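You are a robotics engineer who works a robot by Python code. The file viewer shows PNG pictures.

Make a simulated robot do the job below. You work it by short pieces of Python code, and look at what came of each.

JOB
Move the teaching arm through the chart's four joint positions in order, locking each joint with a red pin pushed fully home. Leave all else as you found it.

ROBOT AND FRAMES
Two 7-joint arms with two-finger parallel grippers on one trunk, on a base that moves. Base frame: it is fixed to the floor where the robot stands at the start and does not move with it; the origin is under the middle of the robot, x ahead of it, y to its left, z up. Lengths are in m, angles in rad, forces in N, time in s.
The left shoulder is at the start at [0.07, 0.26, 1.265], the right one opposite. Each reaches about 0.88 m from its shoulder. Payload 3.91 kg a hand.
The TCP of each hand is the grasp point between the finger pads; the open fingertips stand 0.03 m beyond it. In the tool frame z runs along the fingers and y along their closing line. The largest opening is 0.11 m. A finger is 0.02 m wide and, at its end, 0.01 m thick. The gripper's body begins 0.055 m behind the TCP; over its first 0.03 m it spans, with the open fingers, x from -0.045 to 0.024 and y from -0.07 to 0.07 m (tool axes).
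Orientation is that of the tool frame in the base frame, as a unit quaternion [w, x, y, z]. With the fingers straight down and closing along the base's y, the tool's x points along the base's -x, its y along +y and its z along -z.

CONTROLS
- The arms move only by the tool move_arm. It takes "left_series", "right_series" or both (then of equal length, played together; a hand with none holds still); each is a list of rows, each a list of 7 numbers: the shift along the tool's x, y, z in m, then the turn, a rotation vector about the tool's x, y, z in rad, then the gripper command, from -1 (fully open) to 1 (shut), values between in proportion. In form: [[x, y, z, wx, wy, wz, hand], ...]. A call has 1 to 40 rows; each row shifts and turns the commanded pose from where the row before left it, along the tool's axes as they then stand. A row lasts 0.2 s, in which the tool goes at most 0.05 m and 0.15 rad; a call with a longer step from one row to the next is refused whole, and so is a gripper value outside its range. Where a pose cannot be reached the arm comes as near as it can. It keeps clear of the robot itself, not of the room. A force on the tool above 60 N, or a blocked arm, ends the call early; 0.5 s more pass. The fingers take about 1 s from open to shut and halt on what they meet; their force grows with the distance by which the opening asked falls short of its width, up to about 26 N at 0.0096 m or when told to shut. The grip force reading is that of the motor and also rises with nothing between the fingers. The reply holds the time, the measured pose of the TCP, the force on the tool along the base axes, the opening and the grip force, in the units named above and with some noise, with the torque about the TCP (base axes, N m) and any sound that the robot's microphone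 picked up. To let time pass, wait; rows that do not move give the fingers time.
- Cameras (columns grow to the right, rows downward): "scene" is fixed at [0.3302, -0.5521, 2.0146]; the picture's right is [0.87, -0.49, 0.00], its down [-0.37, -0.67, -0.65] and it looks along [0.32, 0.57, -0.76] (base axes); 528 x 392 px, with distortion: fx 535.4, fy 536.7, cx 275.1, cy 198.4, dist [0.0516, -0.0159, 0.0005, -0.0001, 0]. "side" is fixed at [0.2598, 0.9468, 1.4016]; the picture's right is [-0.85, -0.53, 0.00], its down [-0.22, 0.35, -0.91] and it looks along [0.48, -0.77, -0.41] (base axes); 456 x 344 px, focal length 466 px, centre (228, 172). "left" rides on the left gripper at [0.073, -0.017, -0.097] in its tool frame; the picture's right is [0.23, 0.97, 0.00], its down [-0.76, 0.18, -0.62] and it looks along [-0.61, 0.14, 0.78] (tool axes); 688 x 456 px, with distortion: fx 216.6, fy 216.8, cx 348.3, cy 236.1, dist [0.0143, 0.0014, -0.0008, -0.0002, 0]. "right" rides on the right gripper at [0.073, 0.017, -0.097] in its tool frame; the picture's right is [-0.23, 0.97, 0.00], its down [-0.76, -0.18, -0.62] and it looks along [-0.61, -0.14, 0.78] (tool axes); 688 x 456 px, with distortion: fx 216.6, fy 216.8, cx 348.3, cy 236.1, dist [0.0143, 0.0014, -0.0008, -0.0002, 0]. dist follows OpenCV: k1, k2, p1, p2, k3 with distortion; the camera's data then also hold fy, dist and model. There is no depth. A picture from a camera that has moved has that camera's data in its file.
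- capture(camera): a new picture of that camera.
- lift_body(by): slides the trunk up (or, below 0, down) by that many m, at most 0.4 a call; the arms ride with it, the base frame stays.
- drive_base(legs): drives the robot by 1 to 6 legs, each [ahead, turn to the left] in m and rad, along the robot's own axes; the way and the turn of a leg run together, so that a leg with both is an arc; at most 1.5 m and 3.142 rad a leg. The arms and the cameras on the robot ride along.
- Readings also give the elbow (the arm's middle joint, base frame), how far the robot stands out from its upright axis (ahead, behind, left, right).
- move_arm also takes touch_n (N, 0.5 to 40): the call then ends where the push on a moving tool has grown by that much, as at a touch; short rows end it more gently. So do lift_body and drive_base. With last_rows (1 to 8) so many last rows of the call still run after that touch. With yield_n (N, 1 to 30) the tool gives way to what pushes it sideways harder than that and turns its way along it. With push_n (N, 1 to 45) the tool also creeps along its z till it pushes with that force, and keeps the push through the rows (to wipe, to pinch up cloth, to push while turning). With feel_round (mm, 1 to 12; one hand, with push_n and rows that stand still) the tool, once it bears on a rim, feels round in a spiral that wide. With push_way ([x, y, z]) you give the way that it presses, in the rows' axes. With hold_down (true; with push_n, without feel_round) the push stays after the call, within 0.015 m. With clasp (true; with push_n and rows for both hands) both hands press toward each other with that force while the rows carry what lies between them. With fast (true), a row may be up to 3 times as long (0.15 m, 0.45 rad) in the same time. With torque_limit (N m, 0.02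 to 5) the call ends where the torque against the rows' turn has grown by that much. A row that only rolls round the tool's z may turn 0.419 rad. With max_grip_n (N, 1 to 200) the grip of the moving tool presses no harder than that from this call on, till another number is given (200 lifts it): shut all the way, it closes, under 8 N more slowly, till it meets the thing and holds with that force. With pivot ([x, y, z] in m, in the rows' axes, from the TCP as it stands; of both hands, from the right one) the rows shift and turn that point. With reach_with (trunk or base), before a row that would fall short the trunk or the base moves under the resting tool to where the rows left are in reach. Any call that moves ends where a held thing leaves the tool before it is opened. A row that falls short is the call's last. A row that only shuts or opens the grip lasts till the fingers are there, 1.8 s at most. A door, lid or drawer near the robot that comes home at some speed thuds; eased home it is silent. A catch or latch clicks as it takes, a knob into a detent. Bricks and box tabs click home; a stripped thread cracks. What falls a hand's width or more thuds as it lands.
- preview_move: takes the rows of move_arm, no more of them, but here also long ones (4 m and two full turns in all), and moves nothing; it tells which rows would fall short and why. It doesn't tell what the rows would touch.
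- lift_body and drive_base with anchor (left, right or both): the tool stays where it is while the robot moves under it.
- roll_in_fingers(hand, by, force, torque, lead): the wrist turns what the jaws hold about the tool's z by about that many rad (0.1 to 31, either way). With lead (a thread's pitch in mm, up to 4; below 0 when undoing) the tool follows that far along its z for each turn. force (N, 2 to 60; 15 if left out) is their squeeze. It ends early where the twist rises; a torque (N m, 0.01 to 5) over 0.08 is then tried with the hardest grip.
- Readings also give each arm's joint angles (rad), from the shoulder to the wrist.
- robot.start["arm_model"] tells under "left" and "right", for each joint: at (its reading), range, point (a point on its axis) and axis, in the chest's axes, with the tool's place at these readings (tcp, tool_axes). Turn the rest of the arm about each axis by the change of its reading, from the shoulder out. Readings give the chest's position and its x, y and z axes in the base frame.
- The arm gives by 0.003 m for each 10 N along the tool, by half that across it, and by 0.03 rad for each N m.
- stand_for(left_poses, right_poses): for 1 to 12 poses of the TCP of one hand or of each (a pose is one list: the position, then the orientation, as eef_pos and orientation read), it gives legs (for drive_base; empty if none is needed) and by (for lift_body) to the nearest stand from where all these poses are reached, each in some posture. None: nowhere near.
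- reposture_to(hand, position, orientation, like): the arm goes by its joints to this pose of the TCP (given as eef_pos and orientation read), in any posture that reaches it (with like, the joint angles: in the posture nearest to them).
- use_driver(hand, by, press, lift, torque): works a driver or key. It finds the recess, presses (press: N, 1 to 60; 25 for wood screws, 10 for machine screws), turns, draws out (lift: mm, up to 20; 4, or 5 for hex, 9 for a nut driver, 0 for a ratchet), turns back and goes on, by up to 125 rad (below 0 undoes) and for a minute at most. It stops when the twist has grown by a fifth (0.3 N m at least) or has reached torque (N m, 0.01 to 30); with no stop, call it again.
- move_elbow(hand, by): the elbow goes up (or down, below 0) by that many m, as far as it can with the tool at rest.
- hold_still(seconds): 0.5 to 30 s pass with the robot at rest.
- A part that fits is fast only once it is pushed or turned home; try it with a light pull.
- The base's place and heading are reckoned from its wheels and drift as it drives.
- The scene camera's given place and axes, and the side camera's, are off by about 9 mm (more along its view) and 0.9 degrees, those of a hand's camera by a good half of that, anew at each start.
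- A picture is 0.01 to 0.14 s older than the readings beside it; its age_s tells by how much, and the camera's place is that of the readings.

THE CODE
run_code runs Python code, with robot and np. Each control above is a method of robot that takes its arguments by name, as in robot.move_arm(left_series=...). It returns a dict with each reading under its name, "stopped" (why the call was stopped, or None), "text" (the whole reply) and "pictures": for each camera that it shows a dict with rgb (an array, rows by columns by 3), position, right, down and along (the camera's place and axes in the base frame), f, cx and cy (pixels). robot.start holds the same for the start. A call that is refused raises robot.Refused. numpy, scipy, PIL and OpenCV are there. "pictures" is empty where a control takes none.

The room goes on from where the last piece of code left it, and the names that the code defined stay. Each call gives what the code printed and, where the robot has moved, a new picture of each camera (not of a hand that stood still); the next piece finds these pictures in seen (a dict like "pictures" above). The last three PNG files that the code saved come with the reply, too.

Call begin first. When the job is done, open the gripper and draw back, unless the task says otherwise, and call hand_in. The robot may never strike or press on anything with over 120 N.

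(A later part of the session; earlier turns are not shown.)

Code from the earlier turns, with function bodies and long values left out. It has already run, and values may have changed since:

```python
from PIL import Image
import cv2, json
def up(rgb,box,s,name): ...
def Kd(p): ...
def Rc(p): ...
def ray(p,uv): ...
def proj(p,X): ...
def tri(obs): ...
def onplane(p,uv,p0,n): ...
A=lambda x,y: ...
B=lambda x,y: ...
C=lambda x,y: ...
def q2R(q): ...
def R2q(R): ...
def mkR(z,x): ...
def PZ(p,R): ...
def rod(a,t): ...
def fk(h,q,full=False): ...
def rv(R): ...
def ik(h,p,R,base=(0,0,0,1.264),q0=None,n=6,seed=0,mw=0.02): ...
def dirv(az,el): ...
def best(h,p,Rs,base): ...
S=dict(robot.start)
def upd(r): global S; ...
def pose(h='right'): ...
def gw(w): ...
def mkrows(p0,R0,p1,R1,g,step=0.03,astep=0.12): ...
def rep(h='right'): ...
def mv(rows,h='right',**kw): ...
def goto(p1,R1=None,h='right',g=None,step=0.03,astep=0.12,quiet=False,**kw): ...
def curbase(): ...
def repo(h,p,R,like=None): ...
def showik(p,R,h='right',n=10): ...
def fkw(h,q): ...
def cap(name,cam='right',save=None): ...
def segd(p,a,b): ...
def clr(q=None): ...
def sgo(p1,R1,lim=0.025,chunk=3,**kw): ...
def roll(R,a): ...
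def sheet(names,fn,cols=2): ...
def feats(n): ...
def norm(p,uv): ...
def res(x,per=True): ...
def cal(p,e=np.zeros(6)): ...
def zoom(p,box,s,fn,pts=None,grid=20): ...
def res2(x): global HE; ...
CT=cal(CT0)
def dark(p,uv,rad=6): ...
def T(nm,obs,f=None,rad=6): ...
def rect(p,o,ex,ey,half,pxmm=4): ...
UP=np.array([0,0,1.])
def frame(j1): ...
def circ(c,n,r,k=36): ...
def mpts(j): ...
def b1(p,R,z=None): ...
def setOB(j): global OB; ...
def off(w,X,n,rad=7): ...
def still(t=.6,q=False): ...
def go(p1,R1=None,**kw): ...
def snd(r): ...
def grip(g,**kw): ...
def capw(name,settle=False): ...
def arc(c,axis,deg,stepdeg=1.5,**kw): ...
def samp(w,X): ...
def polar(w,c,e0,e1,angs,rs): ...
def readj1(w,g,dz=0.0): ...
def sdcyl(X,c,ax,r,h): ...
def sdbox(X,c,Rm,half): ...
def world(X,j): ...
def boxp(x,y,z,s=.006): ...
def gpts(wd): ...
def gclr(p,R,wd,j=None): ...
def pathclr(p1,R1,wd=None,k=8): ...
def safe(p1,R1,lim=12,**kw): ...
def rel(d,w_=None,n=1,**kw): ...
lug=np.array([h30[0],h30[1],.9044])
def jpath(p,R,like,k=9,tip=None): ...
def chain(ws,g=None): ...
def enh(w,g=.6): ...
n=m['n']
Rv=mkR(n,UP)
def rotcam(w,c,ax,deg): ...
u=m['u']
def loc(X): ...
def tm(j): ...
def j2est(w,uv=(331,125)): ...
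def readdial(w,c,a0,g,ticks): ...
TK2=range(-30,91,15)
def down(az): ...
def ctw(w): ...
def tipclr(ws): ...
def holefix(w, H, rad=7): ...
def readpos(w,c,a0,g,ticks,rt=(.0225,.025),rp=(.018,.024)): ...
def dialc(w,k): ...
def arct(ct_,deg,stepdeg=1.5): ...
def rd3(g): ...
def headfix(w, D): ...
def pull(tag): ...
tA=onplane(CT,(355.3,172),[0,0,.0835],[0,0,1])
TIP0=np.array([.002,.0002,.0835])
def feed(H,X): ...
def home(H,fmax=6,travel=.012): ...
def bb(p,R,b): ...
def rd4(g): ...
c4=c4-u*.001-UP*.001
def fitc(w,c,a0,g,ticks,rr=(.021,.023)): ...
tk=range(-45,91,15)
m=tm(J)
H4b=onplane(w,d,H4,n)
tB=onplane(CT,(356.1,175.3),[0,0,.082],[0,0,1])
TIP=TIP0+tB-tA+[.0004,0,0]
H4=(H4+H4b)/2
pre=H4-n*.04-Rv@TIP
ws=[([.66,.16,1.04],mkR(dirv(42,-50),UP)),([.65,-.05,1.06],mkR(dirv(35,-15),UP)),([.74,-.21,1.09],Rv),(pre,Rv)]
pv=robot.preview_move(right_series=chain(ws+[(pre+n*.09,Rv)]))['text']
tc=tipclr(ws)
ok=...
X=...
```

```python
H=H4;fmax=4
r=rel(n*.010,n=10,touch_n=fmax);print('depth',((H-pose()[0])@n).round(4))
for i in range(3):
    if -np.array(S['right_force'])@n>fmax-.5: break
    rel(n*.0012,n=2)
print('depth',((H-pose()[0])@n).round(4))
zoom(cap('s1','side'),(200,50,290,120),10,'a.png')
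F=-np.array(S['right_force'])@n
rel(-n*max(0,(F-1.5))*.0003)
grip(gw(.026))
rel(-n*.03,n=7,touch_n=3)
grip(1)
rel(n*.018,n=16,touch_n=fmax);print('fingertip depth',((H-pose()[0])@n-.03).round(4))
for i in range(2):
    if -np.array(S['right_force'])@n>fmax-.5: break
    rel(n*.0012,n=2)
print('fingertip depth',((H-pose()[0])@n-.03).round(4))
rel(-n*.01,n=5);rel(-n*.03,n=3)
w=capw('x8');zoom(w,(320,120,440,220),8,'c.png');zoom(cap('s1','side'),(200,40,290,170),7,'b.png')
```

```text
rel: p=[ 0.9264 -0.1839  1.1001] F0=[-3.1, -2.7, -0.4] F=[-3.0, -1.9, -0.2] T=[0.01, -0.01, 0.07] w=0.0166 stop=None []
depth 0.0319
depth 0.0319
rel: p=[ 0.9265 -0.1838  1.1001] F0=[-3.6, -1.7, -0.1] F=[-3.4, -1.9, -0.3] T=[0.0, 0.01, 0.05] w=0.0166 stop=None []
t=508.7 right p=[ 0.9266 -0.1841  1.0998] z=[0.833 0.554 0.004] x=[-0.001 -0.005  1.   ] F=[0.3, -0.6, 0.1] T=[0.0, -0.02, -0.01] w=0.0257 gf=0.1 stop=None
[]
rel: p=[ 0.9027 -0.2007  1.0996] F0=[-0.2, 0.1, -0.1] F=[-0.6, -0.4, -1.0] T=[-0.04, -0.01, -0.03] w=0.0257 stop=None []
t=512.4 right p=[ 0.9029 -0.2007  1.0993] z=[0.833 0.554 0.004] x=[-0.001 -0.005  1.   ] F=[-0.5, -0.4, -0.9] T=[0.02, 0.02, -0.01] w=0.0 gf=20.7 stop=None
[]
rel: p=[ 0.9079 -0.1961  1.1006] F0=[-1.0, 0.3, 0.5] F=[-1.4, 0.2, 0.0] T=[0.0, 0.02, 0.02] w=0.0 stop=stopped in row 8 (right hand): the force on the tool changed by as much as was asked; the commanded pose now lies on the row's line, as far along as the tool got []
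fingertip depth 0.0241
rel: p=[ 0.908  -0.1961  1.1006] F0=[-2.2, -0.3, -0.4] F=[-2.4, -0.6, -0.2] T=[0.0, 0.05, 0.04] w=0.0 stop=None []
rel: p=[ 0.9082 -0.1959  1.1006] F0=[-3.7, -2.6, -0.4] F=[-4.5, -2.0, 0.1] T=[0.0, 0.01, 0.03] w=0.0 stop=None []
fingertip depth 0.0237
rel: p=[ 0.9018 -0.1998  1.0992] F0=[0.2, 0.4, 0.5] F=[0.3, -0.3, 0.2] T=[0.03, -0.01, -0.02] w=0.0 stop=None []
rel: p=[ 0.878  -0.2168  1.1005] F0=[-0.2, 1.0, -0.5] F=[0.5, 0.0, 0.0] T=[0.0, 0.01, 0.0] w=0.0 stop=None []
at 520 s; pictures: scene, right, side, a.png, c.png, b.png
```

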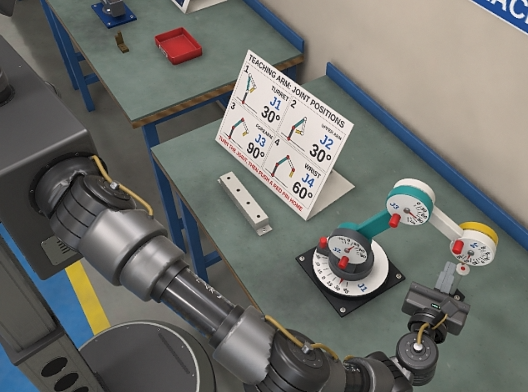

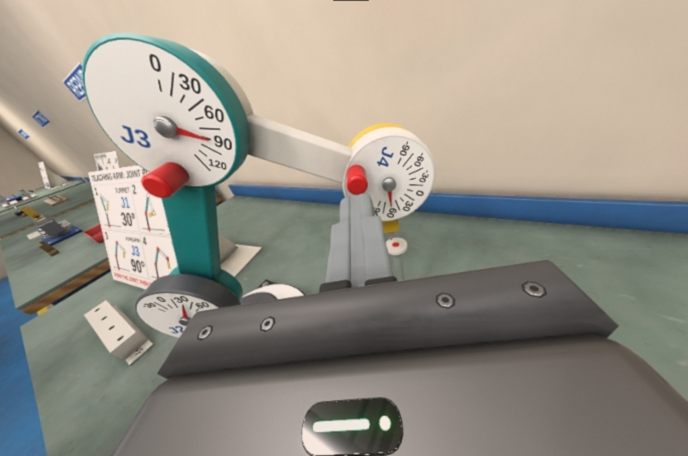

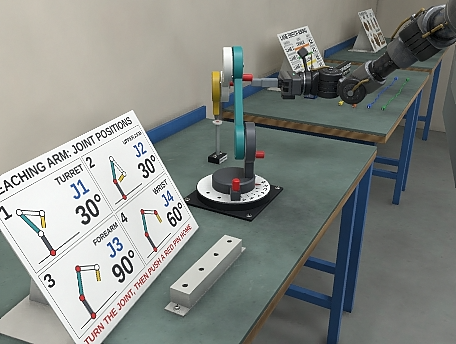

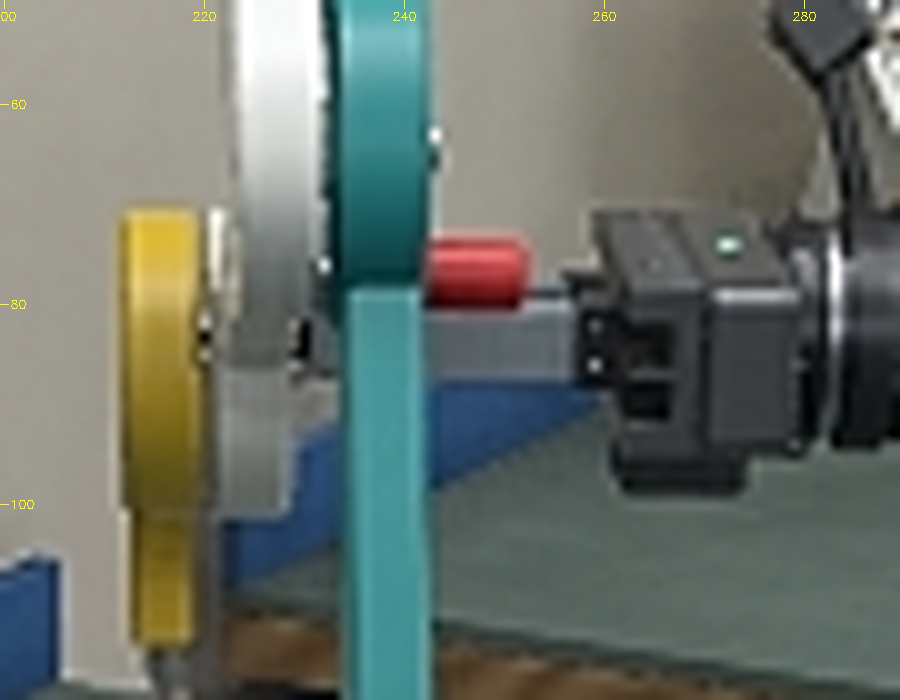

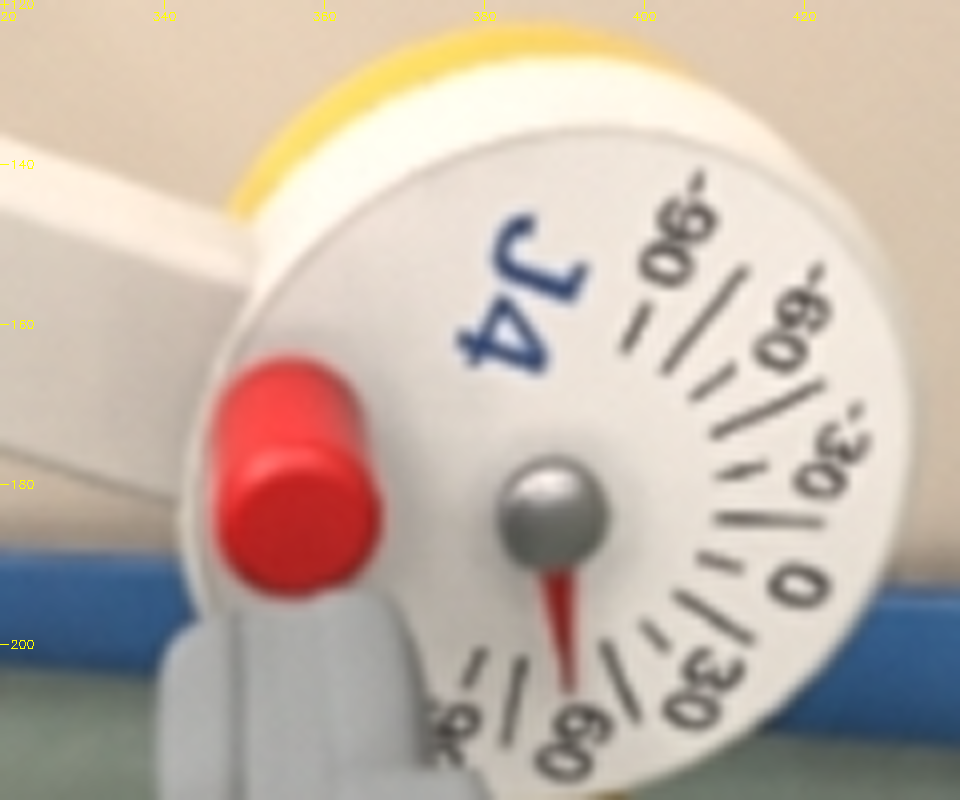

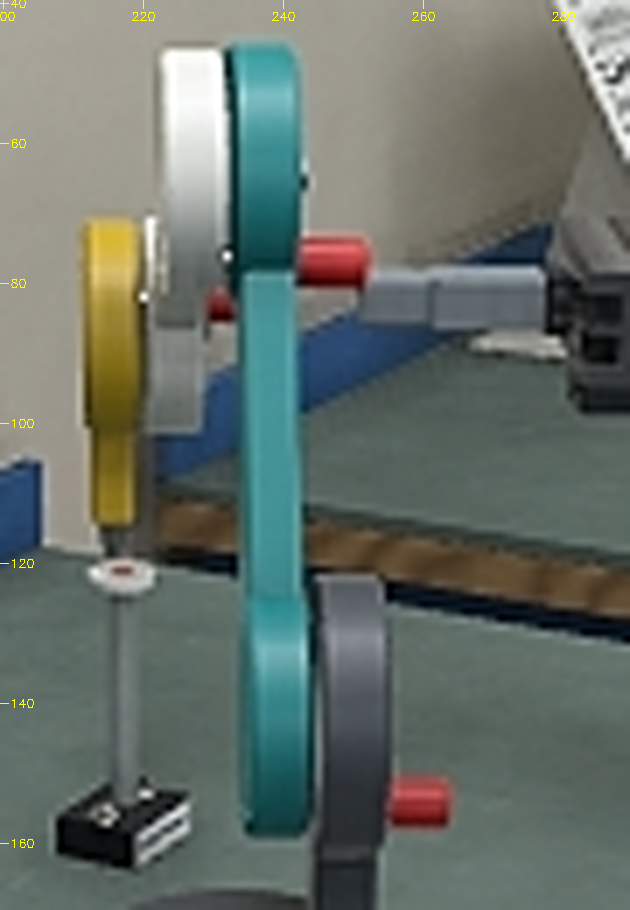

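```python
XP=[(lug,UP),(m['h2'],-n),(m['h3'],-n),(H4,-n)]
rel(-n*.04,n=3);grip(-1)
ok=safe(m['c4']-n*.105-UP*.04,Rv)
w=capw('f4');print('J4',fitc(w,c4,121.5,60,tk));a=rect(w,c4,u,UP,.055,5)
ok=ok and safe(m['c3']-n*.125-UP*.04,Rv)
w=capw('f3');print('J3',fitc(w,m['c3']-UP*.002,30.5,90,range(0,136,15),rr=(.0225,.025)));b=rect(w,m['c3'],u,UP,.055,5)
ok=ok and safe(m['c2']-n*.10+UP*.0,Rv)
w=capw('f2');print('J2',readdial(w,m['c2'],0,30,TK2));c=rect(w,m['c2'],u,UP,.055,5)
ok=ok and safe(m['c2']-n*.085+UP*.0-u*.03,mkR(dirv(25,-25),UP))
w=capw('f1');print('J1',readj1(w,30));d=cv2.resize(w['rgb'][110:300,280:470],(550,550),interpolation=cv2.INTER_CUBIC)
Image.fromarray(np.vstack([np.hstack([d,c]),np.hstack([b,a])])).save('a.png')
zoom(cap('s1','side'),(190,35,290,215),5.5,'b.png')
```

```text
rel: p=[ 0.8443 -0.239   1.1007] F0=[0.1, -0.5, 0.1] F=[0.9, 0.0, 0.1] T=[0.0, 0.02, -0.01] w=0.0 stop=None []
t=523.7 right p=[ 0.844  -0.2386  1.0992] z=[0.831 0.556 0.005] x=[-0.003 -0.005  1.   ] F=[0.5, -0.4, -0.6] T=[-0.01, -0.01, 0.04] w=0.1103 gf=0.1 stop=None
[]
clear (62, 'fing', 'pin3', np.float64(1.0)) at [ 0.8819 -0.2493  1.0492] err [-0.4  0.1  1.2] [-0.2  0.1 -0.3] q [ 0.55  1.06 -1.28  0.65  0.94  0.76 -1.3 ] elb [0.4942, -0.2458, 1.1876] {'upper': 0.327, 'elbow': 0.292, 'fore': 0.272, 'wrist': 0.154, 'cam': 0.156}
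J4 {'a0': 121.92, 'c': [-0.8, 1.2, -5.0], 'dirn': 59.63, 'pos': 60.12, 'lat0': 0.17}
clear (56, 'fing', 'pin2', np.float64(0.57)) at [ 0.7618 -0.1539  1.1331] err [ 0.3 -0.9  0.1] [-0.2  0.1 -0.2] q [ 0.56  1.57 -1.55  1.78  0.92  0.26 -1.76] elb [0.4074, -0.3321, 1.3323] {'upper': 0.449, 'elbow': 0.427, 'fore': 0.312, 'wrist': 0.173, 'cam': 0.174}
J3 {'a0': 30.55, 'c': [-103.0, 105.8, 83.4], 'dirn': 90.55, 'pos': 91.73, 'lat0': 0.41}
clear (64, 'fing', 'pin1', np.float64(0.86)) at [ 0.7032 -0.0689  1.    ] err [-1.1  2.   0.2] [ 0.2 -0.2  0.2] q [ 0.4   1.25 -1.72  1.72  1.19  0.19 -2.02] elb [0.4399, -0.2941, 1.2191] {'upper': 0.398, 'elbow': 0.364, 'fore': 0.287, 'wrist': 0.145, 'cam': 0.161}
J2 {'rot': -0.63, 'shift': [-1.09, 0.9], 'dirn': 30.42, 'pos': 30.67, 'lat0': 0.1}
clear (46, 'fing', 'pin1', np.float64(1.0)) at [ 0.7003 -0.037   1.0011] err [0.1 0.6 1.3] [ 0.1  0.2 -0.1] q [ 0.56  1.38 -1.68  2.13  0.72 -0.39 -2.12] elb [0.4387, -0.3115, 1.2724] {'upper': 0.411, 'elbow': 0.379, 'fore': 0.265, 'wrist': 0.128, 'cam': 0.126}
J1 (31.36, 32.13, [[0.0, -0.33], [15.0, 15.05], [45.0, 46.31]])
at 533 s; pictures: scene, right, side, a.png, b.png
```

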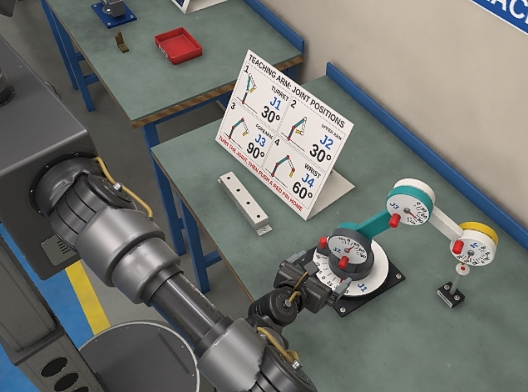

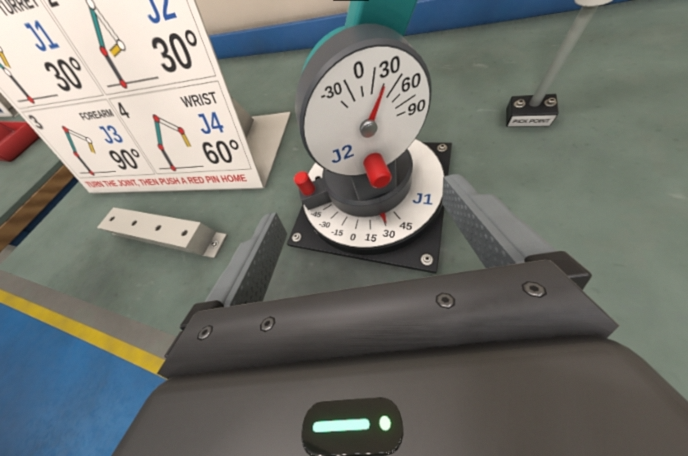

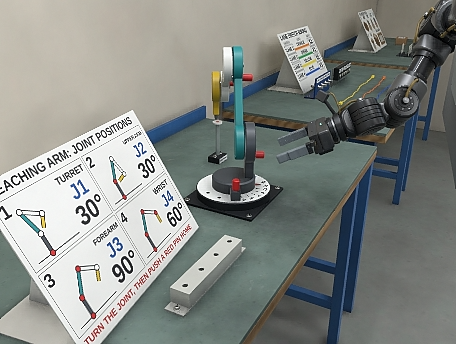

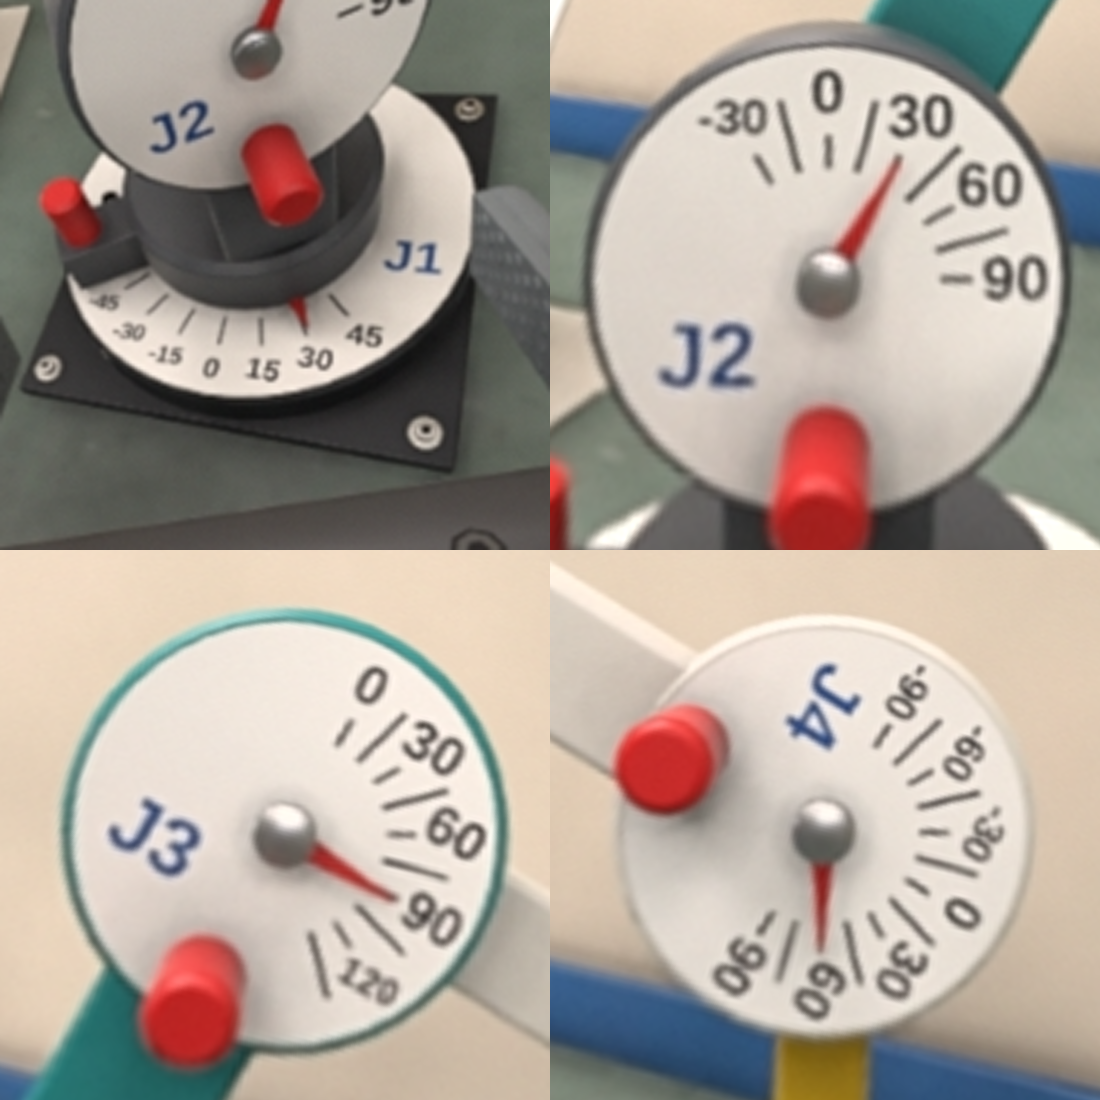

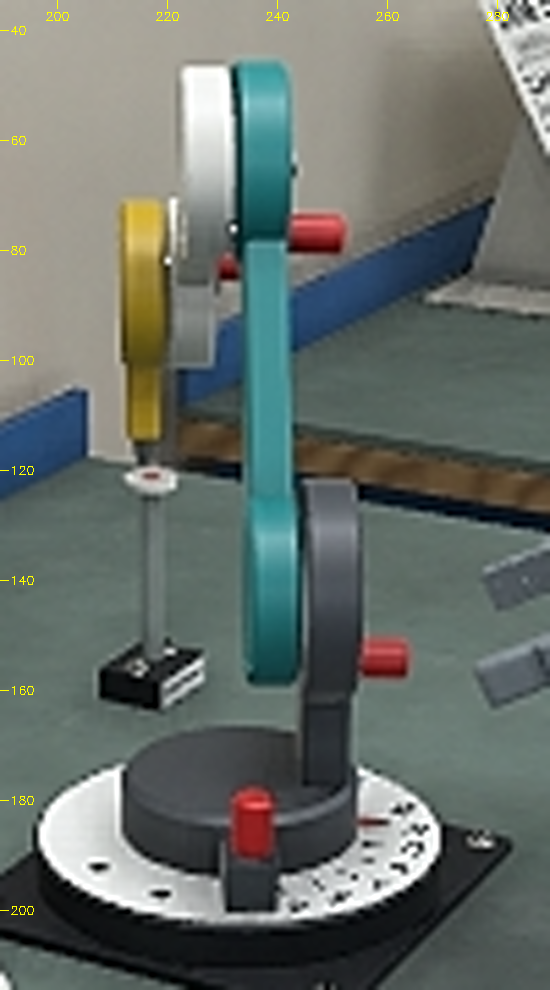

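```python
ok=safe([.66,-.10,1.05],mkR(dirv(30,-20),UP))
r=upd(robot.drive_base(legs=[[-0.15,0]]));still(3)
a=zoom(cap('s9','side'),(190,35,290,215),5,None);b=zoom(cap('s10','scene'),(290,160,510,340),5,None)
Image.fromarray(np.hstack([a,b])).save('a.png')
```

```text
clear (57, 'fing', 'pin1', np.float64(0.14)) at [ 0.6596 -0.1006  1.0502] err [-0.4 -0.6  0.2] [-0.  -0.2  0.2] q [ 0.48  1.61 -1.73  2.14  0.82 -0.05 -2.09] elb [0.3929, -0.3325, 1.3428] {'upper': 0.461, 'elbow': 0.445, 'fore': 0.348, 'wrist': 0.205, 'cam': 0.205}
t=539.9 right p=[ 0.5176 -0.13    1.0498] z=[ 0.814  0.471 -0.34 ] x=[0.293 0.172 0.941] F=[-0.3, -0.5, 0.3] T=[0.0, -0.02, -0.01] w=0.1103 gf=0.0 stop=None
at 540 s; pictures: scene, right, left, side, a.png
```

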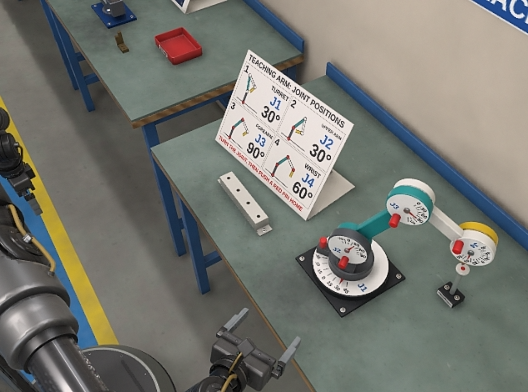

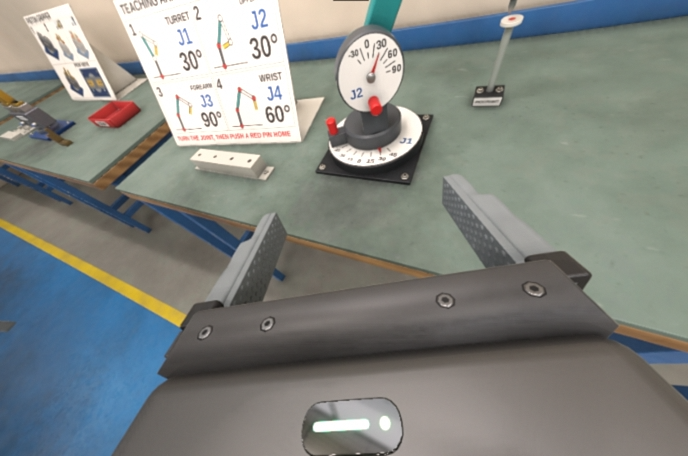

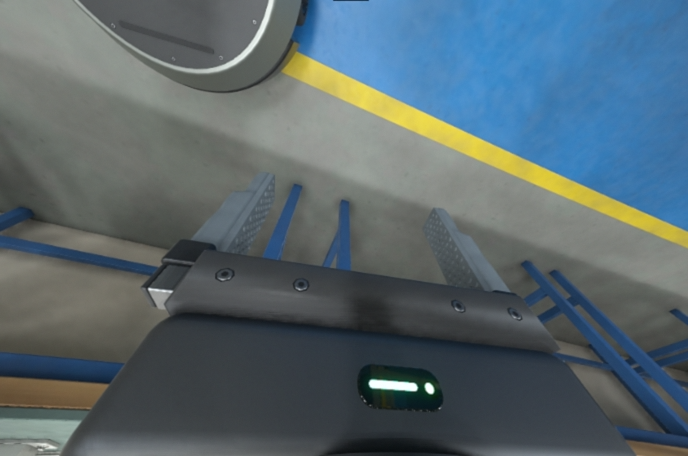

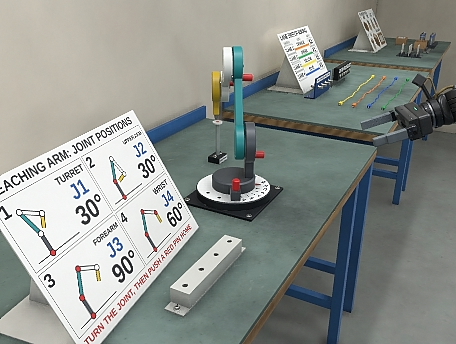

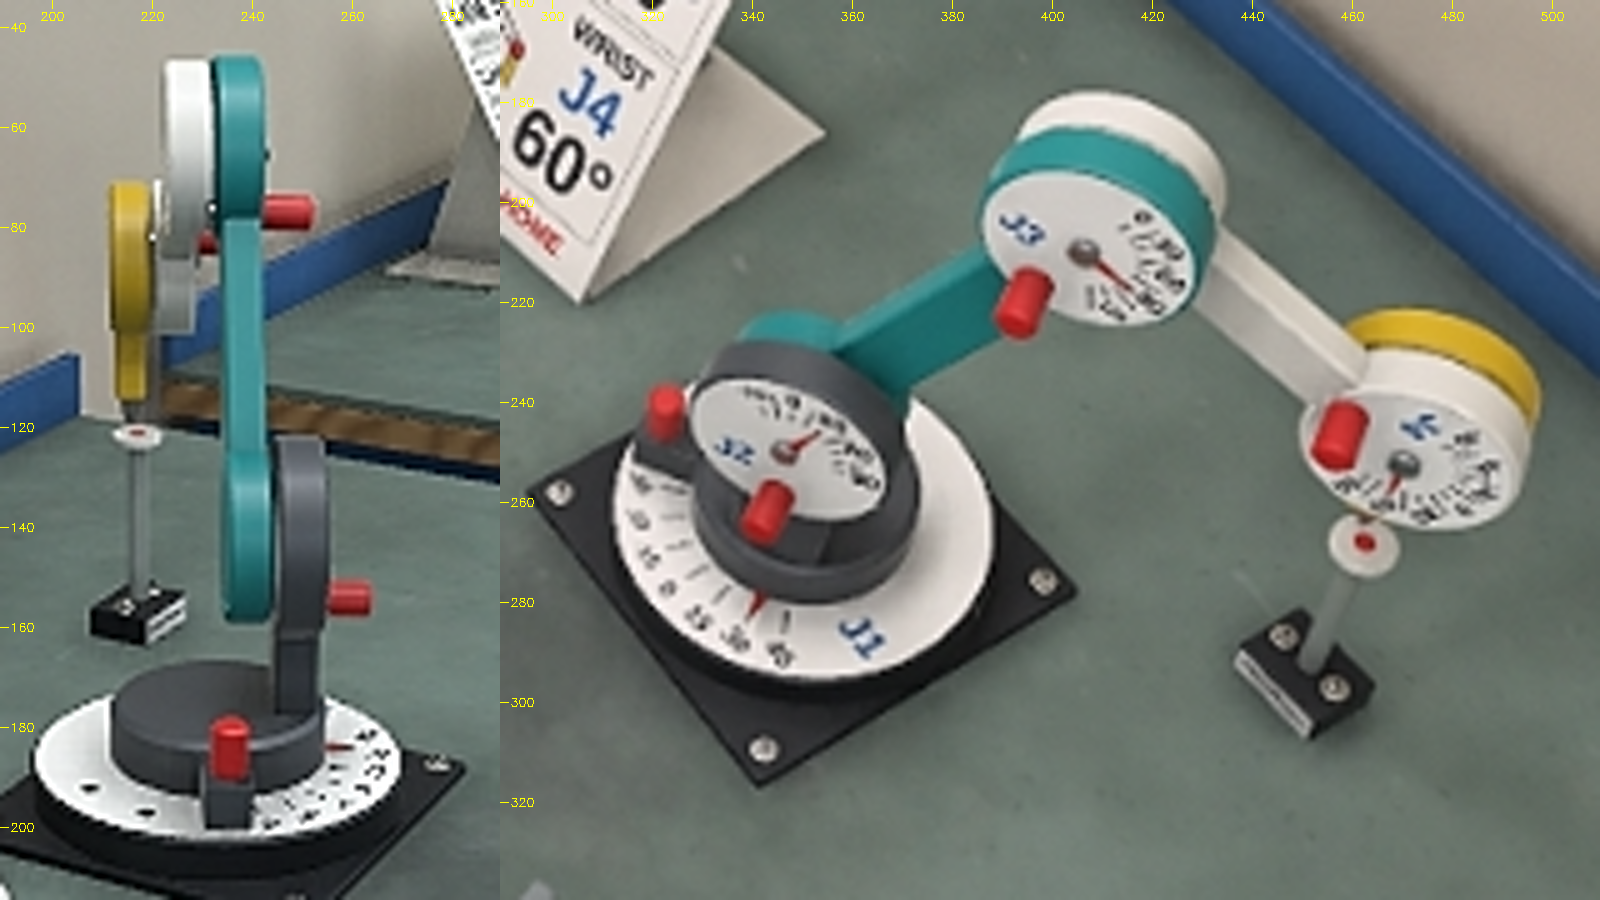

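Request:
hand_in()

```text
Handed in.
```

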